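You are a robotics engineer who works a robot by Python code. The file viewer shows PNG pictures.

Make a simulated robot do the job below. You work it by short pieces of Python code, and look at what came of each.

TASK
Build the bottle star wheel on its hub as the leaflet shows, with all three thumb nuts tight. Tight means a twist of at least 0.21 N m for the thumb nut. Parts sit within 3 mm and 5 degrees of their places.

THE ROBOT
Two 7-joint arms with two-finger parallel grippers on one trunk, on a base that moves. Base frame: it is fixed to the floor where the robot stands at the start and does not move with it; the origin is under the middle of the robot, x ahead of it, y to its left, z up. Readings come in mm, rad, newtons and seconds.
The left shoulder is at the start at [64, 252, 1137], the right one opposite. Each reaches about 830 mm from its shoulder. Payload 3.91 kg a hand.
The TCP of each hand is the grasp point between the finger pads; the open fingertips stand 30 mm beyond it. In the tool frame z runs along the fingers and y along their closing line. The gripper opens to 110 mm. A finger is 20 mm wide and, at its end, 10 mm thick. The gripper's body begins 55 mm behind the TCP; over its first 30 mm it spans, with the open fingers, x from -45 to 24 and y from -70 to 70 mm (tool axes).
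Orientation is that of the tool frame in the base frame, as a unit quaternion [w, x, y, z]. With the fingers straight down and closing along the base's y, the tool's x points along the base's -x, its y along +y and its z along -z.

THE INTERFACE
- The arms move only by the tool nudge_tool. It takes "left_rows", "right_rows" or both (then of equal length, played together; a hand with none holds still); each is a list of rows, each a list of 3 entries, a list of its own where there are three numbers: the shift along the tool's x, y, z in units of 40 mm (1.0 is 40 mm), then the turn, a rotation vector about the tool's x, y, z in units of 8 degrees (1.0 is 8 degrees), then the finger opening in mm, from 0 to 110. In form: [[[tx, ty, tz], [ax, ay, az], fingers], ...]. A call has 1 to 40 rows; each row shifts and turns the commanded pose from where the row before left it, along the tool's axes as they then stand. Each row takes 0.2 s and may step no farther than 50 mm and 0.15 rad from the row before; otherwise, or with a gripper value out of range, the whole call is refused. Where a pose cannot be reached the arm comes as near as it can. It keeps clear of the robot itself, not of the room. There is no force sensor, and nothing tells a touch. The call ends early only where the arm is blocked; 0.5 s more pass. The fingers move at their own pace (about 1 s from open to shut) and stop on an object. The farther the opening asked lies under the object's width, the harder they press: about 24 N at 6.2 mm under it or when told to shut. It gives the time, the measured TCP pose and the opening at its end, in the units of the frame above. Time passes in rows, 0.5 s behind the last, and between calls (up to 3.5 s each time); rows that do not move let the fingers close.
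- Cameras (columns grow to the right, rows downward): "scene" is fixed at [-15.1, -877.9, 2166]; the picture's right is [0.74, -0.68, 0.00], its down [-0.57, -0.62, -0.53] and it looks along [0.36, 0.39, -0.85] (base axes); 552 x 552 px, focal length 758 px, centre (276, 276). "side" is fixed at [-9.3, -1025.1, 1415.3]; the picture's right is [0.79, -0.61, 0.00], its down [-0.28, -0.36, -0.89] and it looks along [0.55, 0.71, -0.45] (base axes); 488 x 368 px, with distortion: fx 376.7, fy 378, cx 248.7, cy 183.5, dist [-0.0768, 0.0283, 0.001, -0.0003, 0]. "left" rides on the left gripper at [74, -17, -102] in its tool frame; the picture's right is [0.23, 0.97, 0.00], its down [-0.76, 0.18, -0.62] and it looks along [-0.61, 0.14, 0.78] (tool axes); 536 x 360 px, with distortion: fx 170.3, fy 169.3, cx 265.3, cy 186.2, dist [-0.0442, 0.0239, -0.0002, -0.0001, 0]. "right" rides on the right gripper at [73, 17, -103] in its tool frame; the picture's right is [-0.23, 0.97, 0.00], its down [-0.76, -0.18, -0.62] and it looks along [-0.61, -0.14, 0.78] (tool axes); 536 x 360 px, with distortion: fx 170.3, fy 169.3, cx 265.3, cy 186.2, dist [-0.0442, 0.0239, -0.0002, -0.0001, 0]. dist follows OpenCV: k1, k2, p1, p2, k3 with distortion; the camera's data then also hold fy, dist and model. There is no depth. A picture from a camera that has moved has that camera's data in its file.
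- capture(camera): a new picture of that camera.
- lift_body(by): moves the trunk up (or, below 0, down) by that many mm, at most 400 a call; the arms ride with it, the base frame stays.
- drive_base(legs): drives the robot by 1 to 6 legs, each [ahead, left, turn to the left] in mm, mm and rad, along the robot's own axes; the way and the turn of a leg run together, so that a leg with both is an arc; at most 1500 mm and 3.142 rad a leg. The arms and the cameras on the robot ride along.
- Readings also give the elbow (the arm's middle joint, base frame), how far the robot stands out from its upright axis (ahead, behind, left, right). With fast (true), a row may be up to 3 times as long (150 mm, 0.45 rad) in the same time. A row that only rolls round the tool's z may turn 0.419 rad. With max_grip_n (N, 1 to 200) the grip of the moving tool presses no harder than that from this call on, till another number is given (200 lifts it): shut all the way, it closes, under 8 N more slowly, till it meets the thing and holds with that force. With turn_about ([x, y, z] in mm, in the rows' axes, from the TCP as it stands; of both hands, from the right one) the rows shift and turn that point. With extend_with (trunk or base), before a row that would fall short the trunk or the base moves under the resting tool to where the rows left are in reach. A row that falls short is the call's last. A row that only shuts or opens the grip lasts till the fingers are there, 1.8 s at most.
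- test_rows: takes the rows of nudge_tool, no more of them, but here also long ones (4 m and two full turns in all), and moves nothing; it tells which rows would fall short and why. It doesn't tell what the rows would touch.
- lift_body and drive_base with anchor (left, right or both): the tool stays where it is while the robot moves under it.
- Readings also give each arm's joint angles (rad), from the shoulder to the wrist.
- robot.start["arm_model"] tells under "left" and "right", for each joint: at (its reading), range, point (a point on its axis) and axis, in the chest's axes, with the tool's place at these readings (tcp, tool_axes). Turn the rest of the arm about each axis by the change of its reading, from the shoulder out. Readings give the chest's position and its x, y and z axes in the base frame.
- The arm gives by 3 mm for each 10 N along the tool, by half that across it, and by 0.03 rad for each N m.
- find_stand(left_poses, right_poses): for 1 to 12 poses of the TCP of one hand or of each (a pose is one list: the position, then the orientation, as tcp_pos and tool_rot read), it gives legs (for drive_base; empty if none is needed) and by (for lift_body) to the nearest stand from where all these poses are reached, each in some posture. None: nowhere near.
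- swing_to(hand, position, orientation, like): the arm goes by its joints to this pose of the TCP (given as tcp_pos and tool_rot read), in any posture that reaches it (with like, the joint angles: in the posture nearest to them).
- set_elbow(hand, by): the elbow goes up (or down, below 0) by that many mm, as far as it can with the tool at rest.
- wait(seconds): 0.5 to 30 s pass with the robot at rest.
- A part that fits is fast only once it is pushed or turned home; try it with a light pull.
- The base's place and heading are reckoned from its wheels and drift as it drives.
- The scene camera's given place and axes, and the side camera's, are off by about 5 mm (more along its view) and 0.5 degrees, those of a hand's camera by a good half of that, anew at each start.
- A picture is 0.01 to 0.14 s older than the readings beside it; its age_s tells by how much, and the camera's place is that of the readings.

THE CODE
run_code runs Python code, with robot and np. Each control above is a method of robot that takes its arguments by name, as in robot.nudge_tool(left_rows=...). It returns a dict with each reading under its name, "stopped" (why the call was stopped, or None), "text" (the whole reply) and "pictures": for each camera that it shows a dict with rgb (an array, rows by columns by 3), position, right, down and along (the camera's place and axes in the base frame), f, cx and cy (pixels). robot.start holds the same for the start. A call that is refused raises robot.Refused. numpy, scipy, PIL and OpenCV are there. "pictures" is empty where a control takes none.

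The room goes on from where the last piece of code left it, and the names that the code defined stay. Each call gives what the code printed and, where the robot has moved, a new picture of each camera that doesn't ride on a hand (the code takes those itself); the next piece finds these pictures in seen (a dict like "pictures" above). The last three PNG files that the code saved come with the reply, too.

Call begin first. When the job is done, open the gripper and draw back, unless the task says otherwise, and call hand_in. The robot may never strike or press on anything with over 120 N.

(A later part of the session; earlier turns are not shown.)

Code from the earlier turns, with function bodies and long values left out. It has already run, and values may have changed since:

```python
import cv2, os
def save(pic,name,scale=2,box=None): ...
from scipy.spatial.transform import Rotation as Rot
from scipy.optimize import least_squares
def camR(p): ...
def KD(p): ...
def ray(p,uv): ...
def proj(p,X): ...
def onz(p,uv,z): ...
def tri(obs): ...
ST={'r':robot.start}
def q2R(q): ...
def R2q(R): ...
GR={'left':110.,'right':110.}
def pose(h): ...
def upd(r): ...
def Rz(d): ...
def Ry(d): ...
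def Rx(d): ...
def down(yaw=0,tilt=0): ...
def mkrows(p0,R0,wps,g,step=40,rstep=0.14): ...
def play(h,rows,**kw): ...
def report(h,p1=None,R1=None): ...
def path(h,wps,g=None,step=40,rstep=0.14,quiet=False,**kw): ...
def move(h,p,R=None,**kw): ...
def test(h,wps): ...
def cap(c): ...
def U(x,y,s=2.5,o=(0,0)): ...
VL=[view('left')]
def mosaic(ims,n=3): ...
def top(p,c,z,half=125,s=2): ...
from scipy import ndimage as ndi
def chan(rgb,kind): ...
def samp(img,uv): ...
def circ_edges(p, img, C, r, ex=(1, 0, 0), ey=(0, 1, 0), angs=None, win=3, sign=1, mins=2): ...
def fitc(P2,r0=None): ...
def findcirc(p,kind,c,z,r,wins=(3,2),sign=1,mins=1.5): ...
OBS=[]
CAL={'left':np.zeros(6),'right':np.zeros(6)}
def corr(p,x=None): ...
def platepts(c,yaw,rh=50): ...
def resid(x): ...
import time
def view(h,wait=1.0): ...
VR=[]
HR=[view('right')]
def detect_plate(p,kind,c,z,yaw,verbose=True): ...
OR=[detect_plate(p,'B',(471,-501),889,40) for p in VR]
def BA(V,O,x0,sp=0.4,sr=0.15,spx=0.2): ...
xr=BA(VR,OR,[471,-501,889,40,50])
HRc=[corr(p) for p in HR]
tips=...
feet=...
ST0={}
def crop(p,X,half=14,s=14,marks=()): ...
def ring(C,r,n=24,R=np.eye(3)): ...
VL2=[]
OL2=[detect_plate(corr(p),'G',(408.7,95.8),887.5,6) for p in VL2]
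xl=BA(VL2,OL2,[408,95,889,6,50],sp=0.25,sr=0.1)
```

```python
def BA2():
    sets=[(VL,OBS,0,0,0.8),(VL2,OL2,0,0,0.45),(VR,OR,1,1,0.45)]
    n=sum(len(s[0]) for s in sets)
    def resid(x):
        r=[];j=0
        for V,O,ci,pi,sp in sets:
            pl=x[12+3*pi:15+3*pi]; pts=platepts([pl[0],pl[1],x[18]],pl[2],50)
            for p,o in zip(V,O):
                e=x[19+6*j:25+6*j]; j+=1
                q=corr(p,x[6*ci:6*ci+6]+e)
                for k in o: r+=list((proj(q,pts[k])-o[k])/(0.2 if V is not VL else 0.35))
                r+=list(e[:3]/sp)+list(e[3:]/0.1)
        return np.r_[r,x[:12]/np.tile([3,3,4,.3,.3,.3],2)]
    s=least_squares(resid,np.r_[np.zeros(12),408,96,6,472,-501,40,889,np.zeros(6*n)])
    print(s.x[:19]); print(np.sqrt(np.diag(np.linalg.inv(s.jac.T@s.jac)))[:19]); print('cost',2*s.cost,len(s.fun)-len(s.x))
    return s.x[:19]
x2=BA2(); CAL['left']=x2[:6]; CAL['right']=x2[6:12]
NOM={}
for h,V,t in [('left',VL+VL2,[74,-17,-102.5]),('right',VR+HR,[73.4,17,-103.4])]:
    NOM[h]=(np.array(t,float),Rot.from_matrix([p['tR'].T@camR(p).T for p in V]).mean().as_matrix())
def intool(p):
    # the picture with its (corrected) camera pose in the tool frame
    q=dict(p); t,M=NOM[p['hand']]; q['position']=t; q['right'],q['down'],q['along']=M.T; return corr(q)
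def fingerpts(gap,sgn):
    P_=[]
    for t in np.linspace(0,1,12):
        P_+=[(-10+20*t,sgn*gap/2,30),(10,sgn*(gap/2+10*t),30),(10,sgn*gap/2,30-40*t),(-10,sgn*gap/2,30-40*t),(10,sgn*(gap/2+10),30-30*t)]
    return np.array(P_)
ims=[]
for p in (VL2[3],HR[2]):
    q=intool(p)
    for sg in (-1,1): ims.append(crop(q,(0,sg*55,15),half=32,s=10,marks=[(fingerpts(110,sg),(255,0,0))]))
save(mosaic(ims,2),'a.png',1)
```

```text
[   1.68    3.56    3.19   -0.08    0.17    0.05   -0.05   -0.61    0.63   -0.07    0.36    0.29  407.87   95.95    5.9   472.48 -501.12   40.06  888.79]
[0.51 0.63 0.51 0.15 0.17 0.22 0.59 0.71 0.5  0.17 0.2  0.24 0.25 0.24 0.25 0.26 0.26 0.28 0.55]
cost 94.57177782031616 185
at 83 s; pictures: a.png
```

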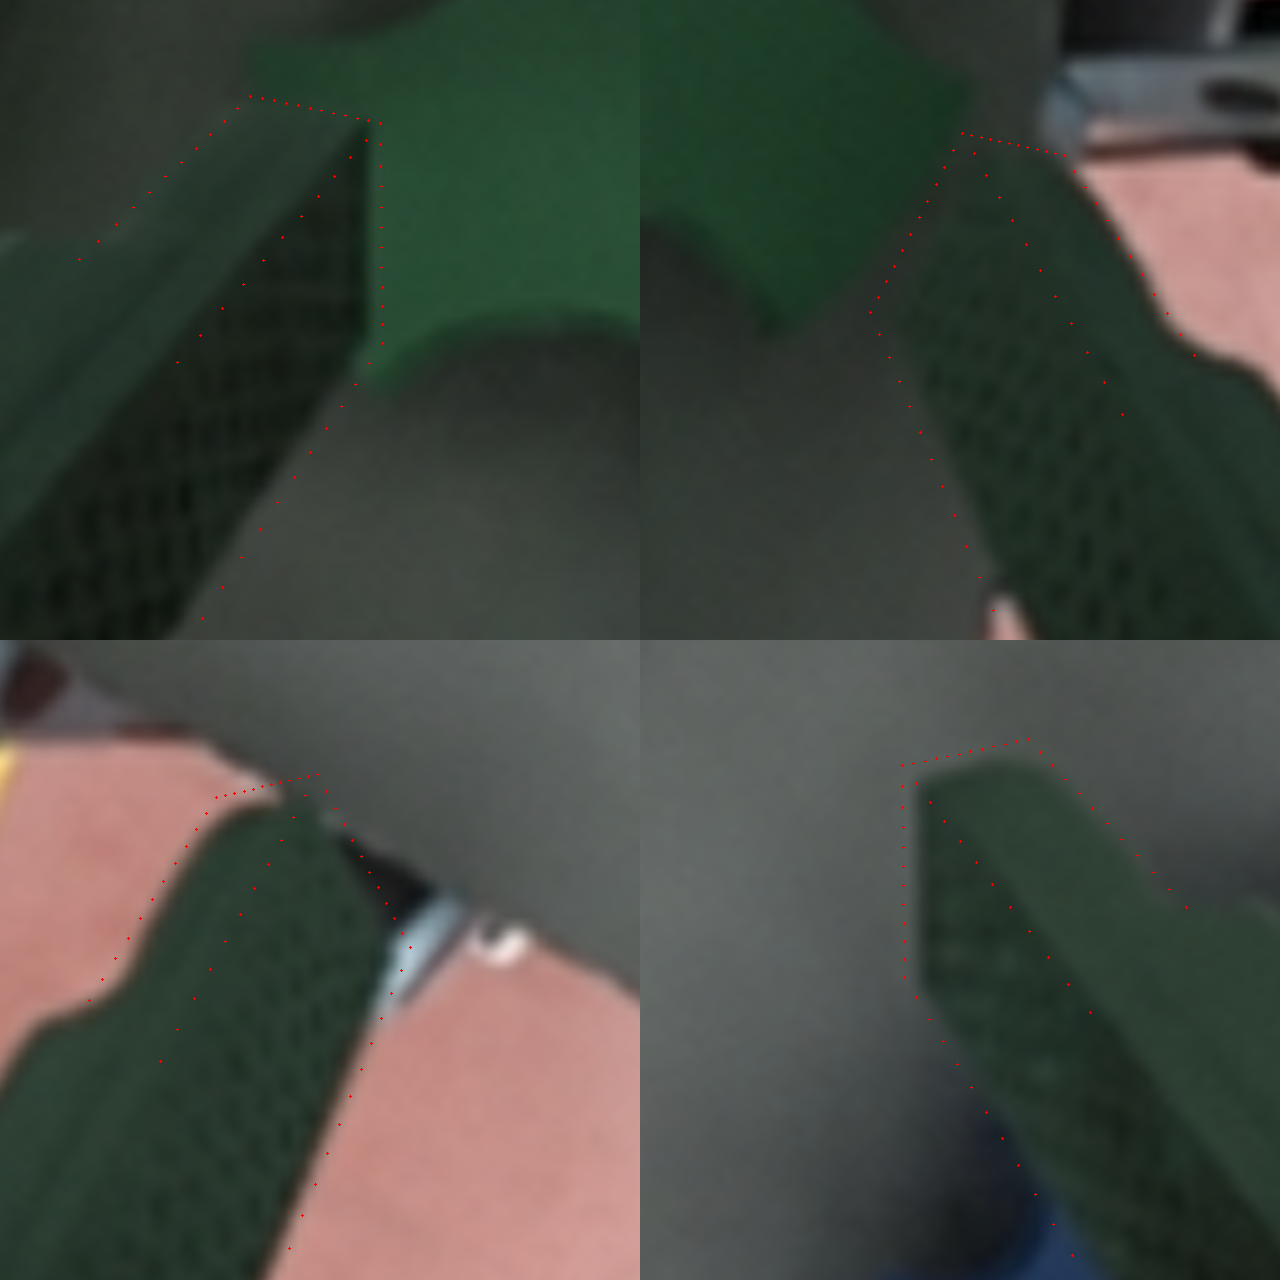

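```python
GEO={'green':dict(R=110,Rp=105,rp=31,t=10,rh=4.5,rb=22.4),'blue':dict(R=110,Rp=105,rp=16.5,t=10,rh=4.5,rb=22.4)}
def model(g,g0=None):
    g0=g0 or g; P_=[];N=[];T=[]
    R,Rp,rp=g0['R'],g0['Rp'],g0['rp']
    al=np.arccos((R*R+Rp*Rp-rp*rp)/(2*R*Rp)); be=np.arccos((rp*rp+Rp*Rp-R*R)/(2*rp*Rp))
    e=lambda a: np.array([np.cos(a),np.sin(a),0])
    for k in range(6):
        a0=np.radians(60*k)
        for a in np.linspace(a0+al+0.03,a0+np.pi/3-al-0.03,10): P_.append(g['R']*e(a));N.append(e(a));T.append(0)
        for b in np.linspace(-be+0.15,be-0.15,12): P_.append(g['Rp']*e(a0)+g['rp']*e(a0+np.pi+b));N.append(-e(a0+np.pi+b));T.append(0)
    for k in range(3):
        for b in np.radians(np.arange(0,360,20)): P_.append(50*e(np.radians(120*k))+g['rh']*e(b));N.append(-e(b));T.append(1)
    for b in np.radians(np.arange(0,360,10)): P_.append(g['rb']*e(b));N.append(-e(b));T.append(1)
    return np.array(P_),np.array(N),np.array(T)
def handmask(p):
    q=intool(p); m=np.zeros(p['rgb'].shape[:2],np.uint8); g=p['gap']/2
    def box(x0,x1,y0,y1,z0,z1):
        X=np.array([(x,y,z) for x in np.linspace(x0,x1,4) for y in np.linspace(y0,y1,4) for z in np.linspace(z0,z1,4)])
        cv2.fillConvexPoly(m,cv2.convexHull(proj(q,X).astype(np.int32)),1)
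    for s_ in (-1,1): box(-11,11,s_*g,s_*(g+11),-5,31); box(-11,11,s_*g,s_*(g+18),-55,2)
    box(-24,24,-70,70,-70,-52); m[235:]=1
    return cv2.dilate(m,np.ones((5,5),np.uint8))
def plate_edges(p,kind,c,R_,win,mask,types=(0,1)):
    g=GEO[kind]; P_,N,T=model(g); Xw=P_@R_.T+c; Nw=N@R_.T
    v=np.array(p['position'])-Xw; v/=np.linalg.norm(v,axis=1)[:,None]
    vis=((v*Nw).sum(1)>0)&(T==0)
    Xw=Xw-np.outer(vis*g['t'],R_[:,2])
    ss=np.arange(-win,win+1e-6,0.1)
    uv=proj(p,(Xw[:,None]+ss[None,:,None]*Nw[:,None]).reshape(-1,3)).reshape(len(Xw),len(ss),2)
    f=p['rgb'].astype(np.float32); ch=1 if kind=='green' else 2
    i0=(f[...,ch]-f[...,0])/(f[...,ch]+f[...,0]+20)*200; i1=f[...,ch]
    val=np.where((T==0)[:,None],samp(i0,uv),samp(i1,uv))
    H,W=i0.shape; ui=np.clip(np.round(uv).astype(int),0,[W-1,H-1])
    bad=np.isnan(val).any(1)|mask[ui[...,1],ui[...,0]].any(1)|~np.isin(T,types)
    gr=-ndi.gaussian_filter1d(np.nan_to_num(val),4,axis=1,order=1,mode='nearest')*10
    k=gr.argmax(1); ii=np.arange(len(k)); ok=~bad&(k>2)&(k<len(ss)-3)&(gr[ii,k]>3)
    Tw=np.cross(R_[:,2],Nw); t2=proj(p,Xw+0.5*Tw)-proj(p,Xw); t2/=np.linalg.norm(t2,axis=1)[:,None]
    return dict(idx=ii[ok],uv=uv[ii,k][ok],n=np.c_[-t2[:,1],t2[:,0]][ok],vis=vis[ok])
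def plate_res(p,E,g,c,R_,Pm=None):
    P_=(model(g)[0] if Pm is None else Pm)[E['idx']]-np.outer(E['vis']*g['t'],[0,0,1])
    return ((proj(p,P_@R_.T+c)-E['uv'])*E['n']).sum(1)
def fit_plate(p,kind,c,R_,wins=(6,4,2.5,2),mask=None,types=(0,1)):
    c=np.array(c,float); mask=handmask(p) if mask is None else mask; g=GEO[kind]; Pm=model(g)[0]
    for w_ in wins:
        E=plate_edges(p,kind,c,R_,w_,mask,types)
        s=least_squares(lambda x:plate_res(p,E,g,c+x[:3],Rot.from_rotvec(x[3:]/100).as_matrix()@R_,Pm),np.zeros(6),loss='cauchy',f_scale=0.3 if w_<3 else 0.8)
        c=c+s.x[:3]; R_=Rot.from_rotvec(s.x[3:]/100).as_matrix()@R_
    return c,R_,(len(s.fun),round(float(np.median(abs(s.fun))),2))
def fit_geo(V,kind,c0,yaw):
    V=[corr(p) for p in V]; poses=[fit_plate(p,kind,c0,Rz(yaw))[:2] for p in V]
    for it in range(2):
        g0=dict(GEO[kind]); Es=[plate_edges(p,kind,c,R_,2.5,handmask(p)) for p,(c,R_) in zip(V,poses)]; keys=list(g0)
        def f(x):
            g=dict(zip(keys,x[:6])); Pm=model(g,g0)[0]
            return np.concatenate([plate_res(p,E,g,c+x[6+6*i:9+6*i],Rot.from_rotvec(x[9+6*i:12+6*i]/100).as_matrix()@R_,Pm) for i,(p,E,(c,R_)) in enumerate(zip(V,Es,poses))])
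        s=least_squares(f,np.r_[[g0[k] for k in keys],np.zeros(6*len(V))],loss='cauchy',f_scale=0.3,max_nfev=15)
        GEO[kind]=dict(zip(keys,map(float,s.x[:6]))); print(GEO[kind],np.median(abs(s.fun)))
        poses=[fit_plate(p,kind,c,R_,wins=(2.5,2))[:2] for p,(c,R_) in zip(V,poses)]
    for c,R_ in poses: print(c,Rot.from_matrix(R_).as_euler('xyz',degrees=True))
t0=time.time()
fit_geo(VL2,'green',(407.9,96,888.8),5.9); fit_geo(VR,'blue',(472.5,-501.1,888.8),40); print(time.time()-t0)
```

```text
{'R': 109.75774986935683, 'Rp': 105.17808339059859, 'rp': 31.43130760751949, 't': 8.734755469307023, 'rh': 4.598040357478873, 'rb': 22.54015993205108} 0.17491828014679922
{'R': 109.76657317014578, 'Rp': 105.2271032092154, 'rp': 31.476451495803722, 't': 8.567005184435189, 'rh': 4.60016872802009, 'rb': 22.540350128835954} 0.1787653915499145
[409.13  95.27 889.25] [-0.02  0.1   6.02]
[407.12  95.33 889.19] [0.14 0.2  5.93]
[407.66  97.38 889.14] [0.6  0.51 5.84]
[408.62  96.95 889.85] [0.55 0.5  5.81]
[408.34  96.17 889.02] [-0.25 -0.32  5.97]
[407.7   96.3  888.06] [ 0.04 -0.15  5.92]
[407.04  96.06 887.47] [-0.55 -0.29  5.89]
[407.39  95.35 889.86] [0.44 0.22 5.98]
{'R': 109.64964686284229, 'Rp': 105.27100252299523, 'rp': 16.96732987409945, 't': 9.212349363619682, 'rh': 4.474611916248818, 'rb': 22.455408850797003} 0.16422340923507994
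{'R': 109.64445697137204, 'Rp': 105.25123217089848, 'rp': 16.957527304555793, 't': 9.091333418470452, 'rh': 4.476232762700904, 'rb': 22.456015935271225} 0.1682344178170528
[ 471.92 -501.56  888.71] [-0.38 -0.67 40.13]
[ 472.4  -500.18  889.37] [-0.25  0.06 40.05]
[ 472.64 -500.84  888.88] [-0.04 -0.29 39.94]
[ 471.95 -501.5   889.49] [-0.15  0.05 40.06]
[ 473.41 -501.39  889.44] [-0.06 -0.51 40.31]
[ 472.16 -500.77  888.95] [-0.09 -0.28 40.05]
[ 472.24 -501.97  888.63] [ 0.22  0.28 40.04]
[ 472.97 -500.5   888.68] [ 0.26  0.45 40.  ]
21.59953808784485
at 83 s; pictures: none, as the robot has not moved
```

```python
def e2(a): return np.array([np.cos(np.radians(a)),np.sin(np.radians(a)),0])
def tooth_pose(c,ang,tilt=27,depth=10,rad=91.1):
    R_=down(ang,tilt); g=np.array(c)+rad*e2(ang)-[0,0,5]
    return g-depth*R_[:,2],R_
def toolfromcam(p):
    t,M=NOM[p['hand']]; Mc=camR(p).T; u,_,vt=np.linalg.svd(Mc); R_=(u@vt)@M.T
    return np.array(p['position'])-R_@t,R_
def eul(R_): return Rot.from_matrix(R_).as_euler('xyz',degrees=True)
gp,gR=tooth_pose((407.9,96,889),95.9); print(gp)
HUB=np.array([469.9,-200.2,892.]); HY=6.0
hp,hR=tooth_pose(HUB+[0,0,10],96)
t=test('left',[(gp,gR),(gp+[0,0,200],gR),(hp+[0,0,190],hR),(hp,hR)])
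move('left',gp+[0,0,45],gR,g=72)
p=view('left'); c,R_,q=fit_plate(corr(p),'green',(407.9,96,889),Rz(5.9)); print(c,eul(R_),q)
move('left',gp,gR,step=15)
p=view('left'); c,R_,q=fit_plate(corr(p),'green',(407.9,96,889),Rz(5.9)); print(c,eul(R_),q)
def inhand(p,kind,c,R_,**kw):
    return fit_plate(intool(p),kind,c,R_,**kw)
tp,tR=toolfromcam(p); ch,Rh=tR.T@(c-tp),tR.T@R_; print('in tool',ch,'nominal',gR.T@(np.array([407.9,96,889])-gp), eul(Rh),eul(gR.T@Rz(5.9)))
save(p,'a.png',2.5)
```

```text
[398.07 191.13 892.91]
every row is in reach
left tcp [399.  189.7 936.2] gap 72.0 q [ 1.88  1.13 -1.52  2.26 -1.5   1.11 -0.39] err [ 0.93 -1.43 -1.71] rot [ 0.07 -0.01 -0.06]
[408.14  96.33 887.94] [-0.11 -0.15  5.92] (181, 0.19)
left tcp [397.5 192.  893.1] gap 72.0 q [ 1.82  1.12 -1.59  2.23 -1.59  1.02 -0.41] err [-0.57  0.87  0.19] rot [ 0.07 -0.01 -0.06]
[407.13  96.16 888.9 ] [-0.04 -0.09  5.98] (129, 0.23)
in tool [84.11 -0.35 47.72] nominal [83.44 -0.   46.9 ] [-153.07    0.13  -90.05] [-153.    0.  -90.]
at 87 s; pictures: scene, side, a.png
```

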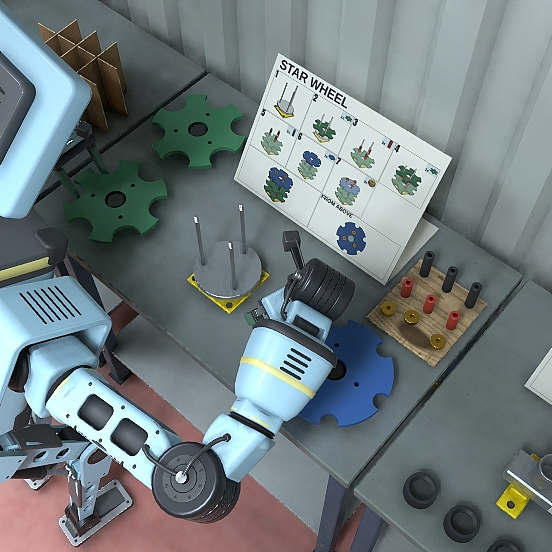

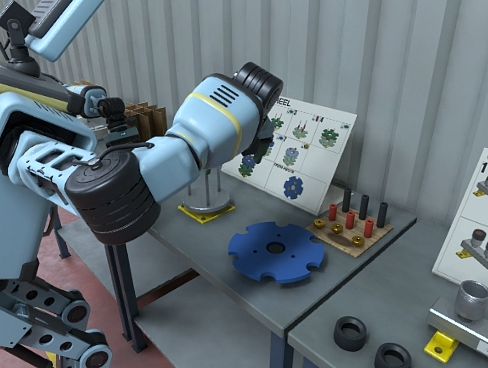

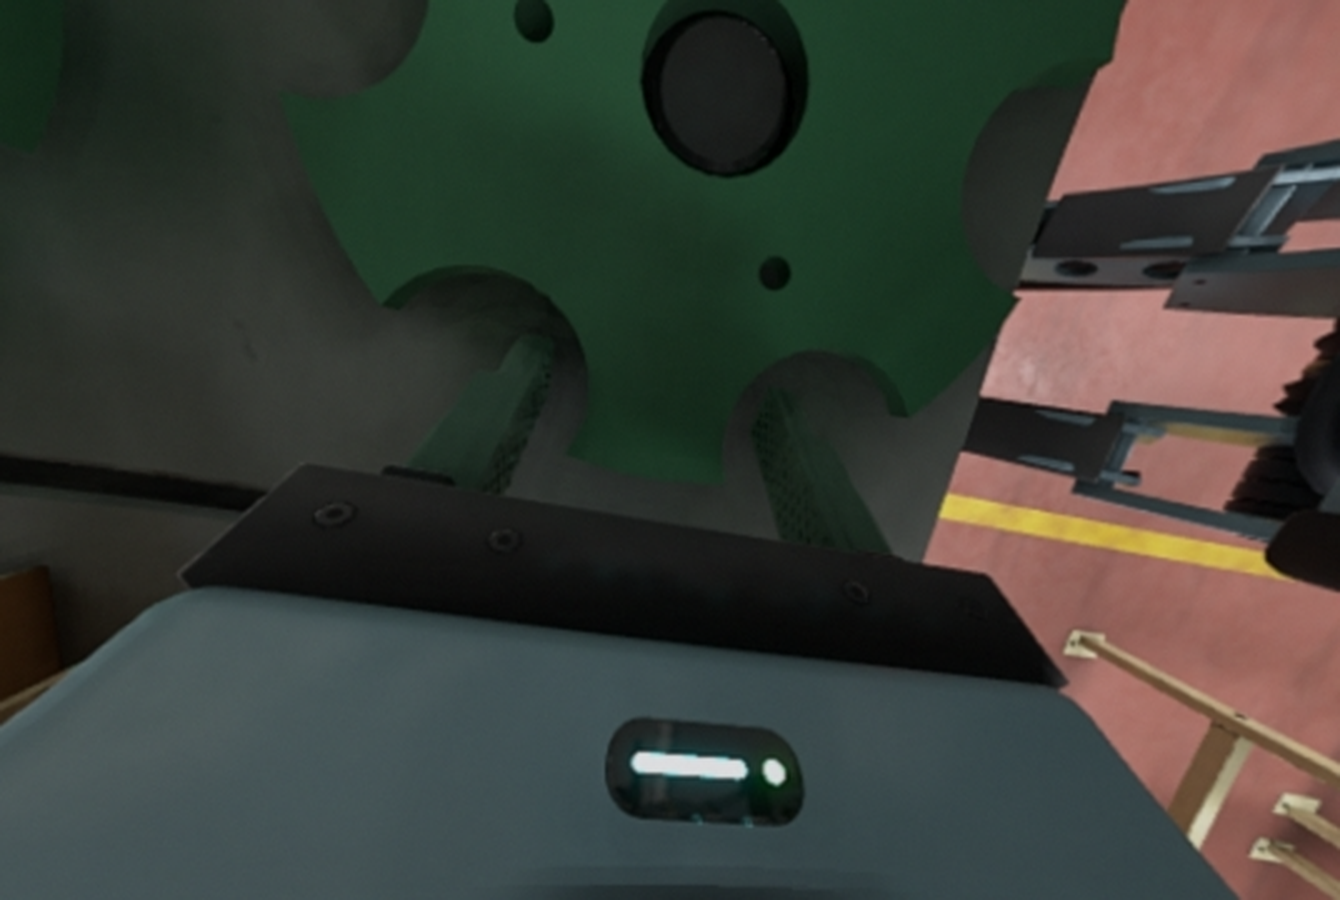

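```python
def grip(h,g,n=1,**kw):
    GR[h]=g; r=play(h,[[[0,0,0],[0,0,0],float(g)]]*n,**kw); print('gap',r[h+'_finger_gap']); return r
def rel(h,d=(0,0,0),rot=(0,0,0),about=None,step=20,rstep=0.1,quiet=True,**kw):
    p0,R0=pose(h); dR=Rot.from_rotvec(np.radians(rot)).as_matrix()
    a=p0 if about is None else np.array(about)
    return path(h,[(a+dR@(p0-a)+np.array(d),dR@R0)],step=step,rstep=rstep,quiet=quiet,**kw)
HELD={}
def track(h,kind,wins=(6,4,2.5,2),wait=0.8):
    p=view(h,wait); ch,Rh,q=inhand(p,kind,*HELD[h],wins=wins); HELD[h]=(ch,Rh)
    tp,tR=toolfromcam(p); c,R_=tp+tR@ch,tR@Rh
    print('t',ST['r']['time'],'hand',ch,eul(Rh),q,'| world',c,eul(R_),'gap',p['gap']); return p,c,R_
HELD['left']=(ch,Rh)
grip('left',52); grip('left',0)
p,c,R_=track('left','green')
rel('left',(0,0,4)); p,c,R_=track('left','green')
p,c,R_=track('left','green',wait=3)
save(p,'a.png',2)
```

```text
gap 52.1
gap 49.0
t 89.4 hand [84.23  0.09 47.76] [-153.25    0.13  -90.04] (119, 0.23) | world [407.01  96.03 888.91] [-0.29 -0.07  6.08] gap 49.0
t 90.8 hand [84.11  0.14 48.23] [-152.79    0.27  -90.03] (120, 0.21) | world [406.44  96.84 891.14] [ 0.53 -0.27  6.13] gap 49.0
t 93.8 hand [84.18  0.11 48.12] [-153.      0.16  -90.02] (120, 0.17) | world [406.46  96.82 891.18] [ 0.32 -0.17  6.07] gap 49.0
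at 94 s; pictures: scene, side, a.png
```

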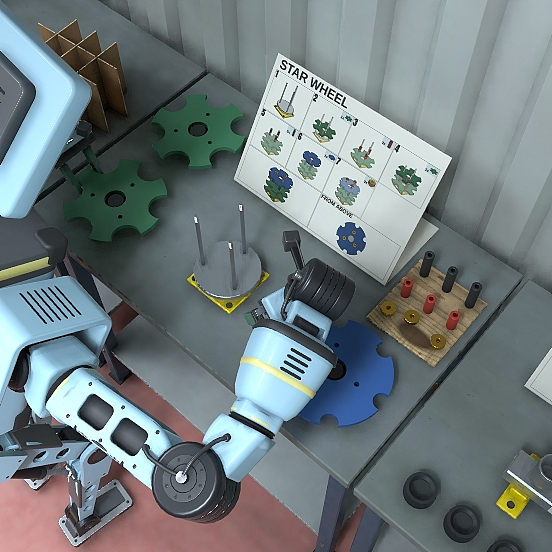

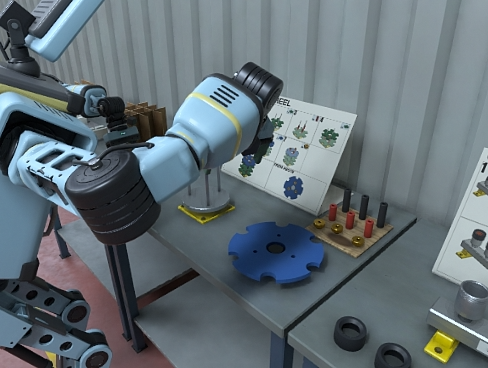

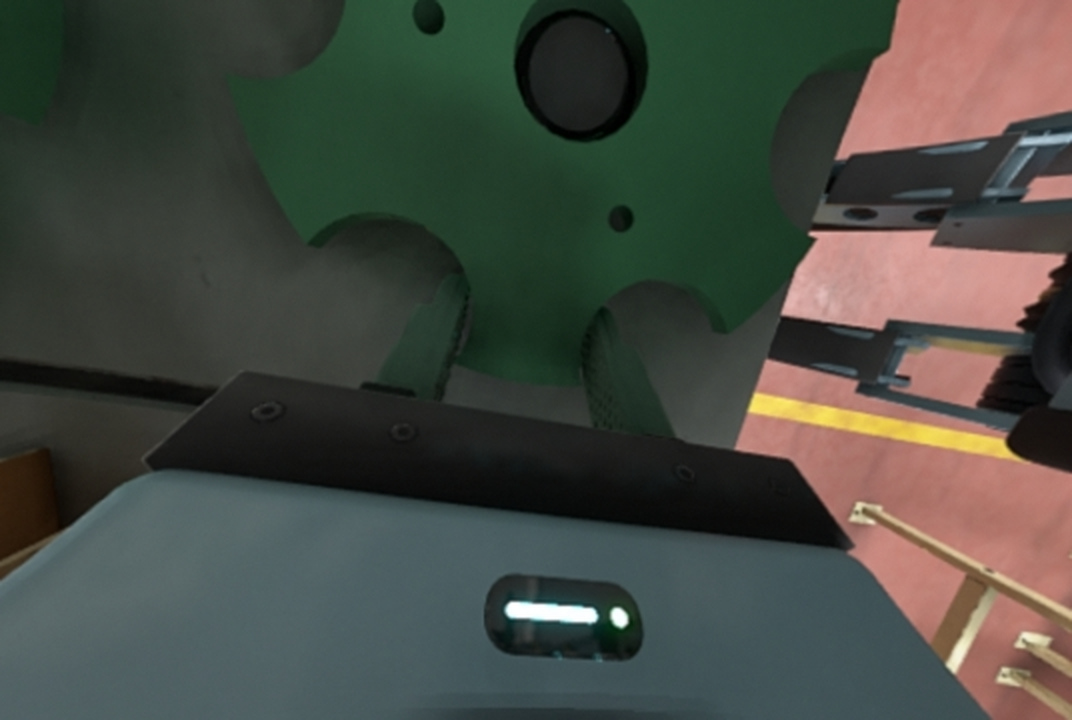

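```python
rel('left',(0,0,14),step=5); p,c,R_=track('left','green')
p,c,R_=track('left','green',wait=6)
if abs(eul(R_)[:2]).max()<2:
    rel('left',(0,-20,175),step=20); p,c,R_=track('left','green')
    move('right',(400,-480,1130),down(-100,30))
    rel('left',(55,-120,0),step=20); p,c,R_=track('left','green')
    save(p,'a.png',2.5)
```

```text
t 95.4 hand [84.06  0.19 48.39] [-152.94    0.4   -90.01] (120, 0.23) | world [406.99  97.57 907.53] [-0.29 -0.26  6.13] gap 49.0
t 101.4 hand [84.    0.23 48.38] [-153.02    0.52  -89.96] (120, 0.27) | world [407.08  97.64 907.5 ] [-0.36 -0.38  6.17] gap 49.0
t 104.5 hand [84.06  0.28 48.62] [-153.11    0.56  -89.97] (99, 0.27) | world [ 408.46   76.82 1082.37] [-0.43 -0.4   6.24] gap 49.0
right tcp [ 399.9 -481.5 1129.8] gap 110.2 q [-0.04  1.64  0.94  1.63 -0.96  1.79 -1.1 ] err [-0.1 -1.5 -0.2] rot [-0.21  0.22  0.48]
t 108.0 hand [83.9   0.34 48.69] [-153.28    0.36  -89.88] (112, 0.31) | world [ 461.76  -43.34 1079.32] [-0.56 -0.2   6.14] gap 49.0
at 108 s; pictures: scene, side, a.png
```

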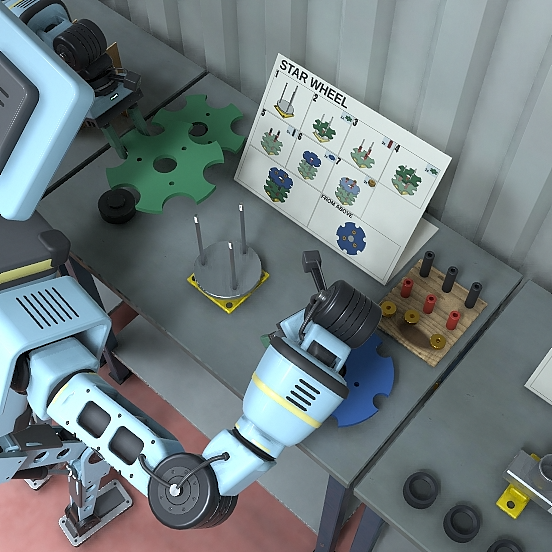

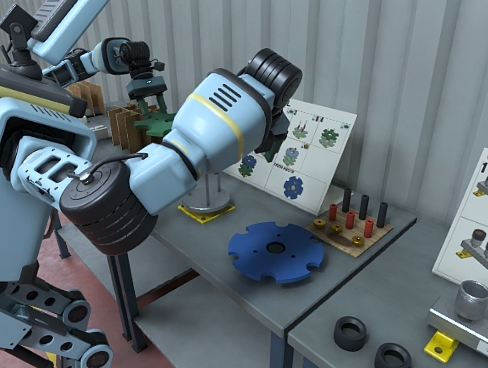

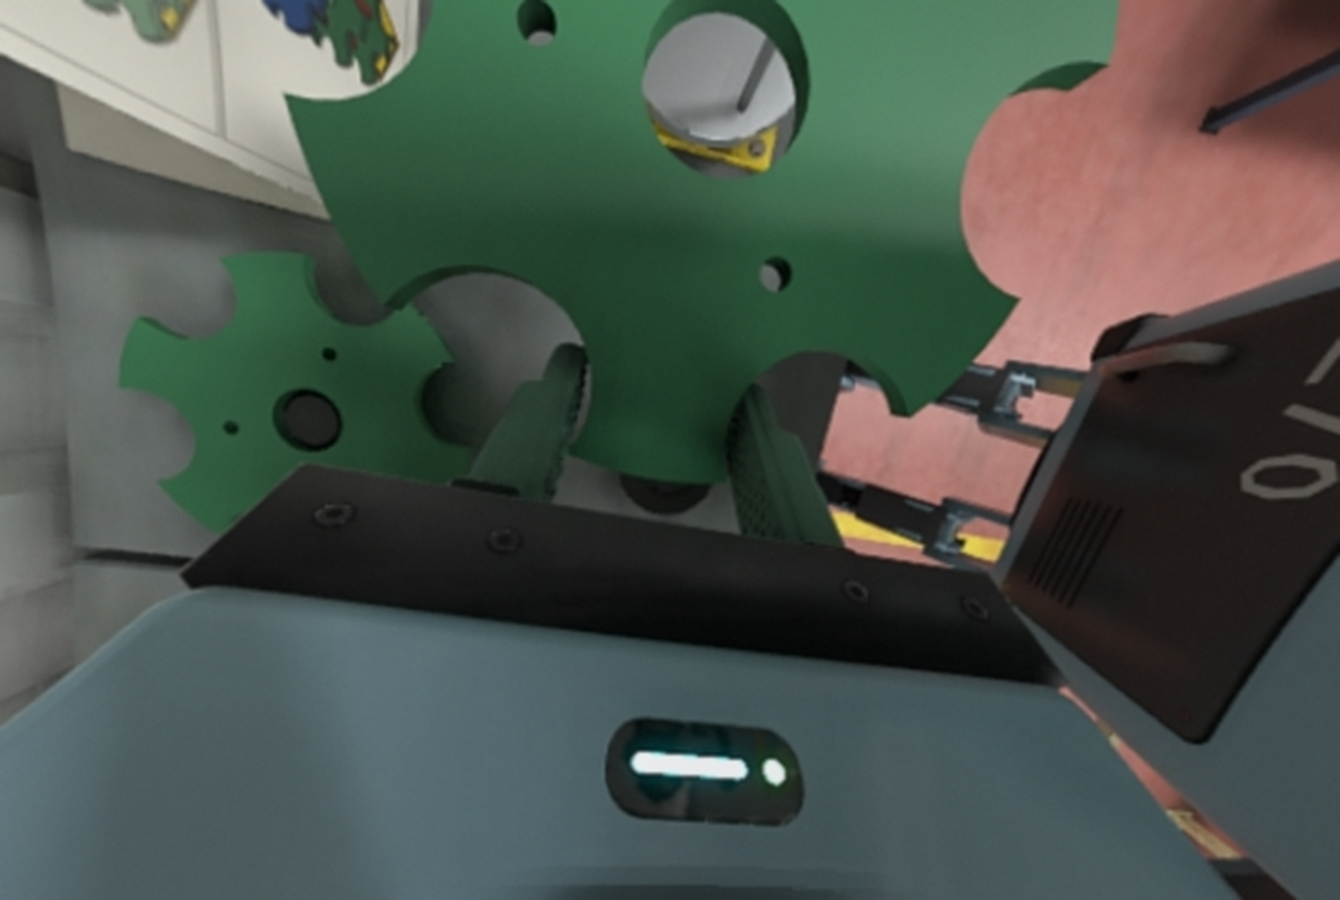

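```python
HRc=[corr(p) for p in HR]
def hubres(x):
    r=[]
    for j,k in enumerate('ABC'):
        X=np.r_[x[:2],x[3]]+50*e2(x[2]+120*j)
        for p,uv,fv in zip(HRc,tips[k],feet[k]):
            r+=list(proj(p,X)-U(*uv,3))
            if fv: r+=list(proj(p,np.r_[X[:2],x[4]])-U(*fv,3))
    return r
s=least_squares(hubres,[470,-200,6,1053,892]); print(s.x,np.std(s.fun))
for p in HRc:
    for z in (888,892): print(z,findcirc(p,'gray',s.x[:2],z,65,wins=(6,3,2),sign=-1))
HUB=np.array([s.x[0],s.x[1],s.x[4]]); HY=s.x[2]; ZT=s.x[3]
def place_goal(h,c,R_):
    ch,Rh=HELD[h]; tR=R_@Rh.T; return np.array(c)-tR@ch,tR
def goto_plate(h,kind,cg,Rg,step=20):
    # relative correction from the last tracked plate pose
    dR=Rg@R_.T
    return rel(h,np.array(cg)-c,np.degrees(Rot.from_matrix(dR).as_rotvec()),about=c,step=step)
goto_plate('left','green',[HUB[0],HUB[1],ZT+22],Rz(HY)); p,c,R_=track('left','green')
goto_plate('left','green',[HUB[0],HUB[1],ZT+17],Rz(HY)); p,c,R_=track('left','green')
def overlay(p,sets,s=3,box=None):
    im=cv2.resize(p['rgb'],None,fx=s,fy=s,interpolation=cv2.INTER_CUBIC)
    for X,col in sets:
        for q in np.atleast_2d(proj(p,X)):
            w=(q+.5)*s-.5
            if abs(w).max()<1e4: cv2.circle(im,(int(round(w[0])),int(round(w[1]))),1,col,-1)
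    return im if box is None else im[box[1]*s:box[3]*s,box[0]*s:box[2]*s]
def studs(z): return [np.r_[HUB[:2],z]+50*e2(HY+120*j) for j in range(3)]
def hubmarks(): return [(ring(X,3,12),(255,0,0)) for X in studs(ZT)]+[(ring(X,4,12),(255,255,0)) for X in studs(HUB[2])]+[(ring(HUB,65,90),(0,255,255))]
save(overlay(corr(p),hubmarks(),5,(130,0,420,200)),'a.png',1)
```

```text
[ 470.19 -199.89    5.98 1052.81  893.43] 0.6304913807792996
888 (array([ 469.99, -199.14,   66.4 ]), np.float64(0.45369260208526285), 33)
892 (array([ 470.12, -200.02,   66.28]), np.float64(0.5709456409341065), 35)
888 (array([ 470.47, -200.14,   66.59]), np.float64(0.07236622312613644), 30)
892 (array([ 470.69, -200.07,   66.43]), np.float64(0.1475848240367724), 34)
888 (array([ 469.65, -200.1 ,   66.43]), np.float64(0.34334434868949076), 33)
892 (array([ 469.55, -200.68,   66.25]), np.float64(0.5492510799282923), 34)
888 (array([ 470.13, -199.3 ,   66.32]), np.float64(0.761765602406825), 20)
892 (array([ 469.54, -201.76,   66.22]), np.float64(0.7894516925594575), 24)
t 111.3 hand [83.92  0.34 48.76] [-152.79    0.19  -89.98] (116, 0.26) | world [ 469.83 -199.82 1077.57] [0.44 0.01 6.11] gap 49.0
t 112.8 hand [83.87  0.3  48.78] [-152.81    0.12  -89.98] (117, 0.26) | world [ 470.52 -200.99 1068.66] [0.02 0.03 5.53] gap 49.0
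at 113 s; pictures: scene, side, a.png
```

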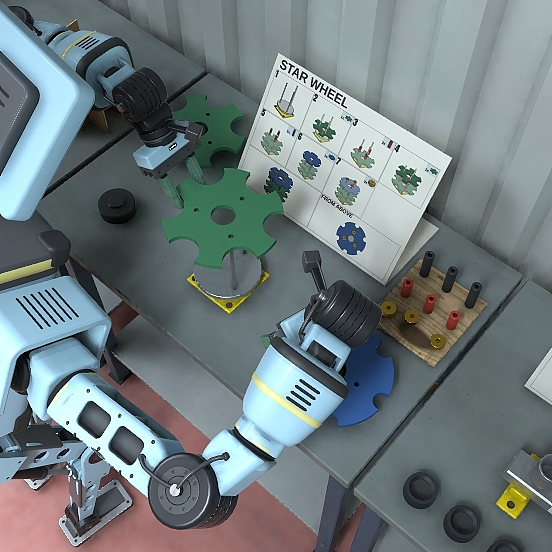

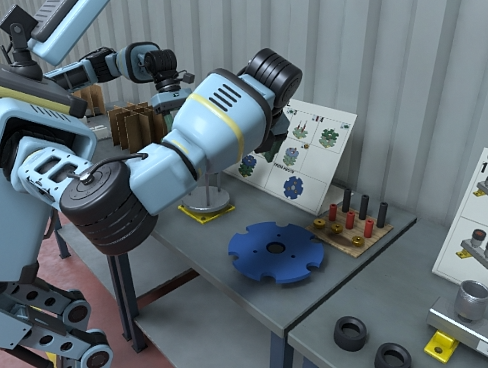

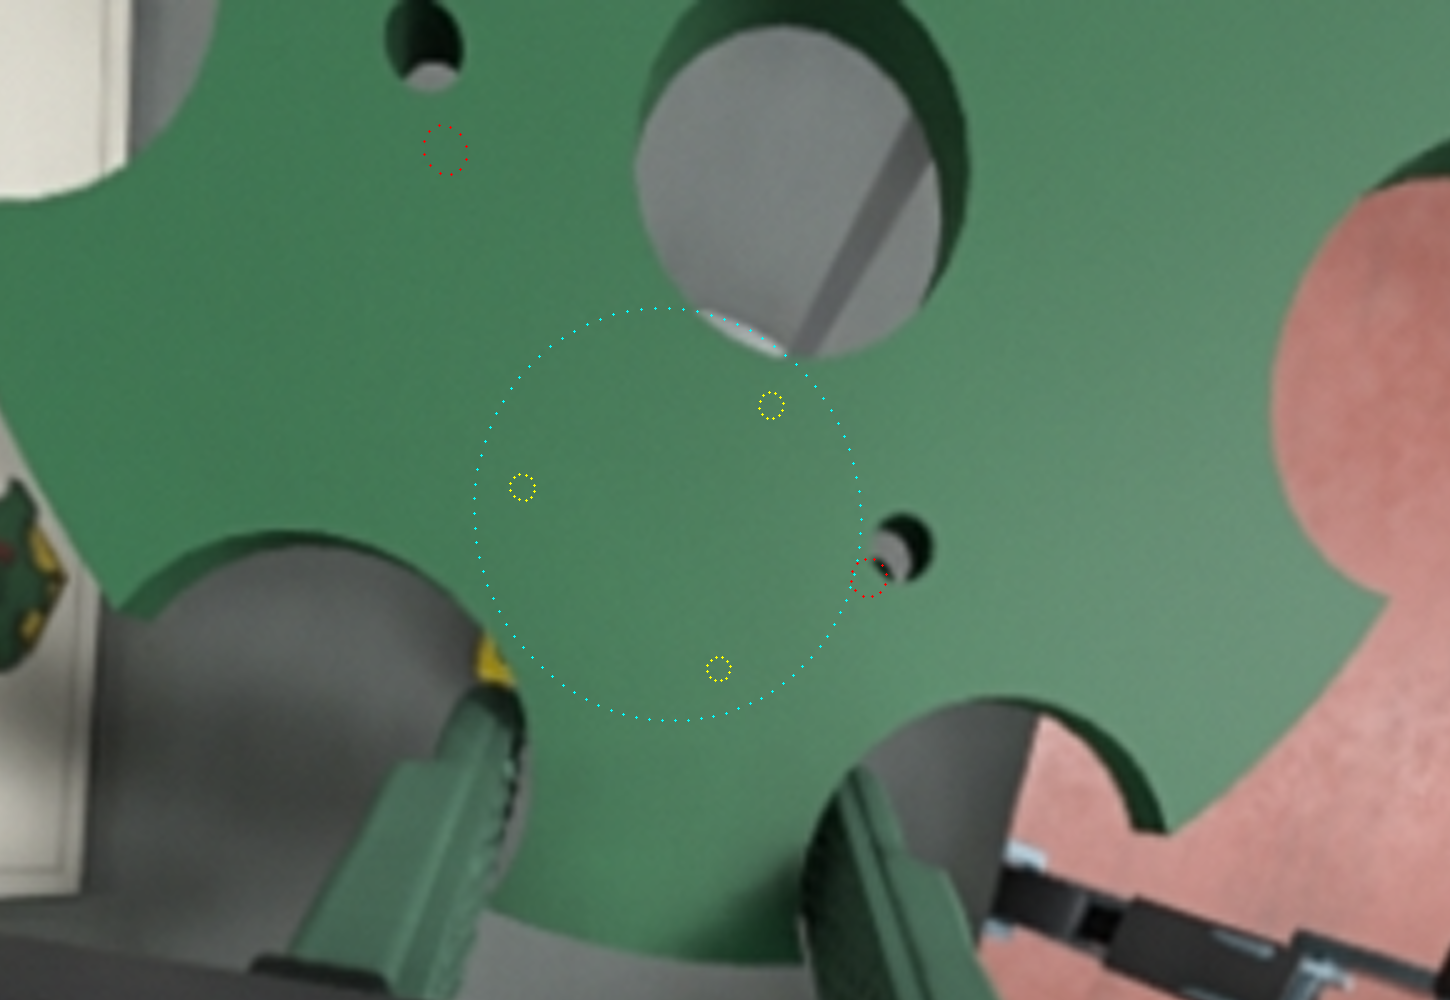

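```python
HUB=np.array([470.1,-199.9,889.]); HY=6.0; ZT=1052.8
rel('left',(-0.2,0.6,-3),(0,0,0.25),about=c); p,c,R_=track('left','green',wins=(3,2))
d=np.r_[(HUB-c)[:2]*0.5,-1.5]; rel('left',d,(0,0,0.5*(HY-eul(R_)[2])),about=c); p,c,R_=track('left','green',wins=(3,2))
d=np.r_[(HUB-c)[:2]*0.4,-3]; rel('left',d,(0,0,0.4*(HY-eul(R_)[2])),about=c); p,c,R_=track('left','green',wins=(3,2))
rel('left',(0,0,-3)); p,c,R_=track('left','green',wins=(4,3,2))
save(overlay(corr(p),hubmarks(),5,(130,0,420,200)),'a.png',1)
```

```text
t 114.3 hand [83.88  0.35 48.75] [-152.85    0.15  -89.96] (113, 0.19) | world [ 471.18 -200.42 1066.58] [0.01 0.07 5.96] gap 49.0
t 115.7 hand [83.86  0.35 48.8 ] [-152.79    0.17  -90.  ] (114, 0.21) | world [ 470.7  -198.56 1063.09] [0.32 0.05 6.03] gap 49.0
t 117.2 hand [83.82  0.37 48.8 ] [-152.79    0.12  -89.98] (116, 0.19) | world [ 468.85 -200.04 1060.04] [0.27 0.1  5.92] gap 49.0
t 118.5 hand [83.81  0.41 48.78] [-152.89    0.2   -89.99] (113, 0.22) | world [ 470.44 -199.24 1058.27] [ 0.07 -0.    6.05] gap 49.0
at 119 s; pictures: scene, side, a.png
```

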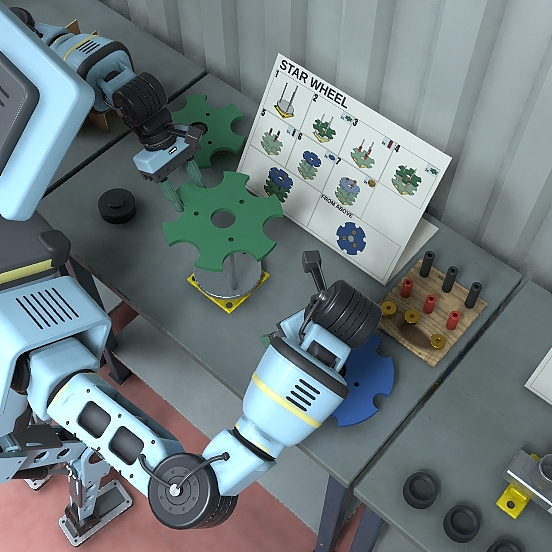

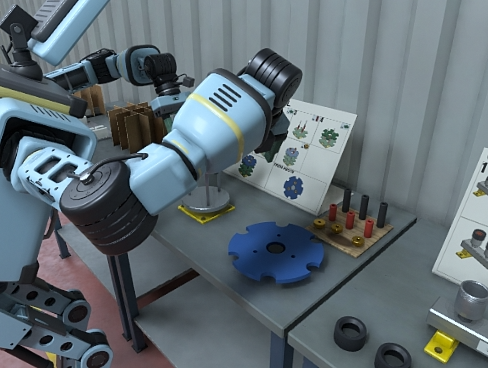

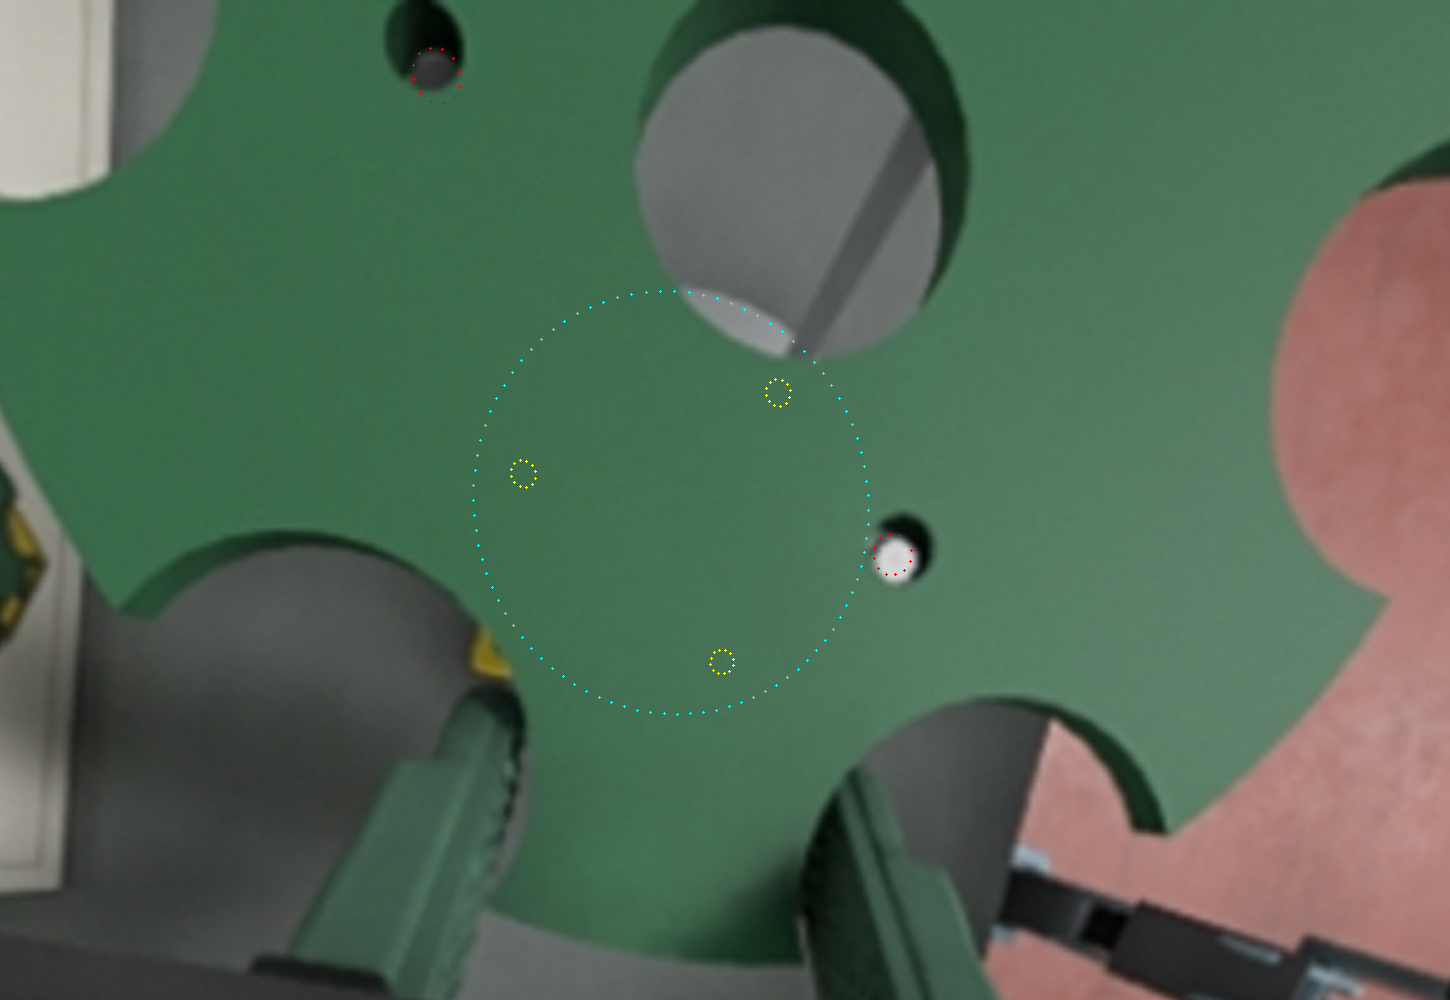

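```python
def slide_down(h,kind,zgoal,steps):
    global p,c,R_
    ch0=HELD[h][0].copy()
    for dz in steps:
        dz=min(dz,c[2]-zgoal)
        if dz<0.5: break
        z0=c[2]; e=eul(R_)
        r=rel(h,(0,0,-dz),step=4); p,c,R_=track(h,kind,wins=(4,3,2),wait=0.5)
        if r['stopped'] or abs(eul(R_)[:2]).max()>1.6 or np.linalg.norm(HELD[h][0]-ch0)>2.5 or (z0-c[2])<dz-4:
            print('check!'); return False
    return True
ok=slide_down('left','green',905,[6,10,15,20,25,25,25,25,20])
save(p,'a.png',2.5)
```

```text
t 119.7 hand [83.88  0.33 48.79] [-152.77    0.13  -89.94] (118, 0.33) | world [ 470.78 -199.32 1052.63] [0.18 0.12 5.86] gap 49.0
t 121.1 hand [84.03  0.39 48.42] [-153.09    0.08  -89.9 ] (109, 0.35) | world [ 470.05 -200.13 1046.75] [-0.95  0.18  5.88] gap 49.0
check!
at 121 s; pictures: scene, side, a.png
```

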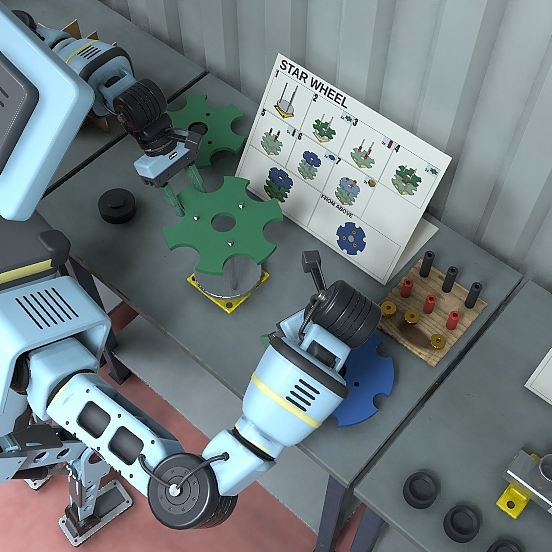

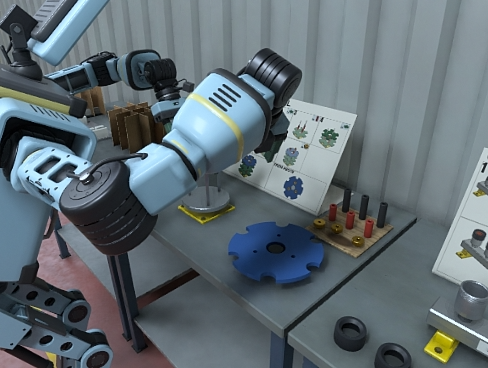

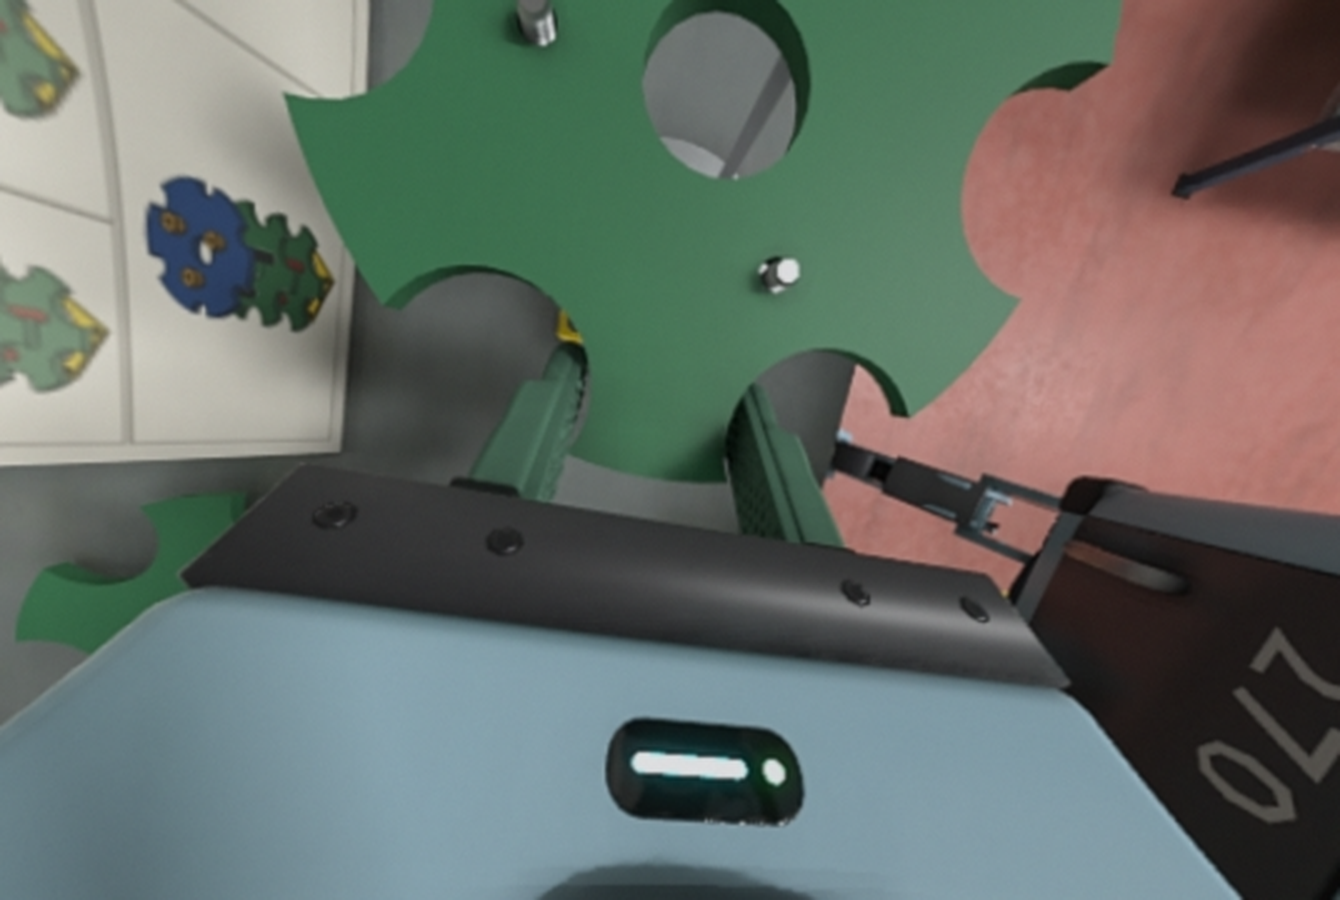

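```python
def wiggle(h,r=0.8,n=8,turns=1,dz=0):
    p0,R0=pose(h); N_=n*turns
    w=[(p0+r*e2(360*i/n)+[0,0,dz*(i+1)/(N_+1)],R0) for i in range(N_)]+[(p0+[0,0,dz],R0)]
    return path(h,w,quiet=True)
p,c,R_=track('left','green',wins=(3,2))
wiggle('left',0.9); p,c,R_=track('left','green',wins=(3,2))
```

```text
t 121.9 hand [84.08  0.46 48.42] [-152.99    0.16  -89.89] (113, 0.39) | world [ 469.96 -200.25 1046.76] [-0.84  0.11  5.9 ] gap 49.0
t 125.3 hand [84.    0.31 48.4 ] [-153.06    0.02  -89.9 ] (110, 0.35) | world [ 469.24 -199.89 1042.2 ] [-0.07  0.25  5.82] gap 48.9
at 125 s; pictures: scene, side
```

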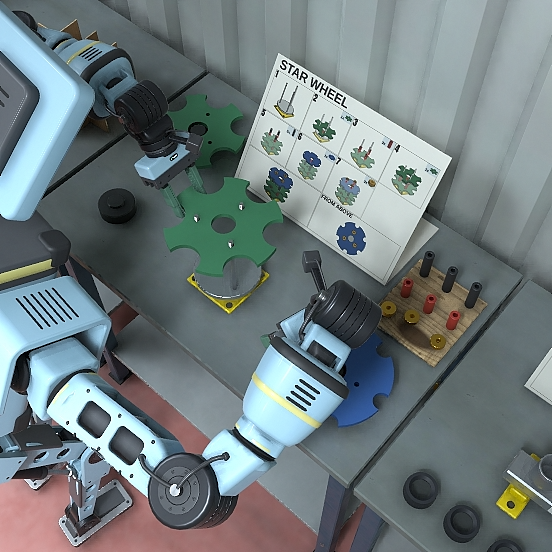

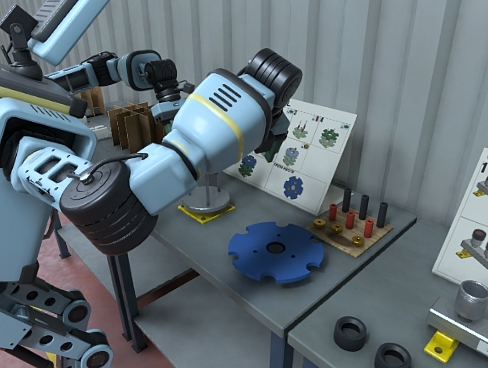

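```python
ok=slide_down('left','green',905,[6,10,15,20,25,25,25,25,20])
save(p,'a.png',2.5)
```

```text
t 126.5 hand [84.05  0.44 48.5 ] [-152.95    0.11  -89.93] (114, 0.39) | world [ 469.64 -199.23 1035.4 ] [-0.03  0.15  5.98] gap 48.9
t 127.9 hand [83.96  0.5  48.43] [-153.06    0.17  -89.94] (115, 0.24) | world [ 468.33 -198.37 1025.69] [-0.1   0.1   6.07] gap 48.9
t 129.6 hand [83.96  0.48 48.41] [-153.04    0.17  -89.93] (115, 0.31) | world [ 470.07 -199.32 1011.04] [-0.12  0.08  5.97] gap 48.9
t 131.5 hand [83.98  0.33 48.13] [-153.12    0.26  -89.93] (114, 0.27) | world [ 469.31 -199.61  991.4 ] [-0.12 -0.    6.02] gap 48.9
t 133.8 hand [84.06  0.41 48.19] [-153.07    0.24  -89.86] (111, 0.23) | world [ 468.64 -200.48  965.63] [-0.08  0.05  5.98] gap 48.9
t 136.0 hand [83.99  0.41 48.31] [-152.86    0.17  -89.87] (117, 0.26) | world [ 469.17 -199.85  940.4 ] [0.18 0.1  5.96] gap 48.9
t 138.4 hand [83.95  0.3  47.95] [-152.3    -0.52  -90.01] (109, 0.41) | world [ 468.57 -200.19  915.09] [0.67 0.72 5.76] gap 48.9
t 139.7 hand [83.88  0.29 47.9 ] [-152.45   -0.44  -90.01] (107, 0.39) | world [ 467.9  -200.33  906.79] [0.45 0.66 5.74] gap 48.9
t 140.7 hand [83.88  0.29 47.92] [-152.52   -0.4   -90.  ] (110, 0.39) | world [ 469.5  -200.46  905.42] [0.42 0.63 5.79] gap 48.9
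at 141 s; pictures: scene, side, a.png
```

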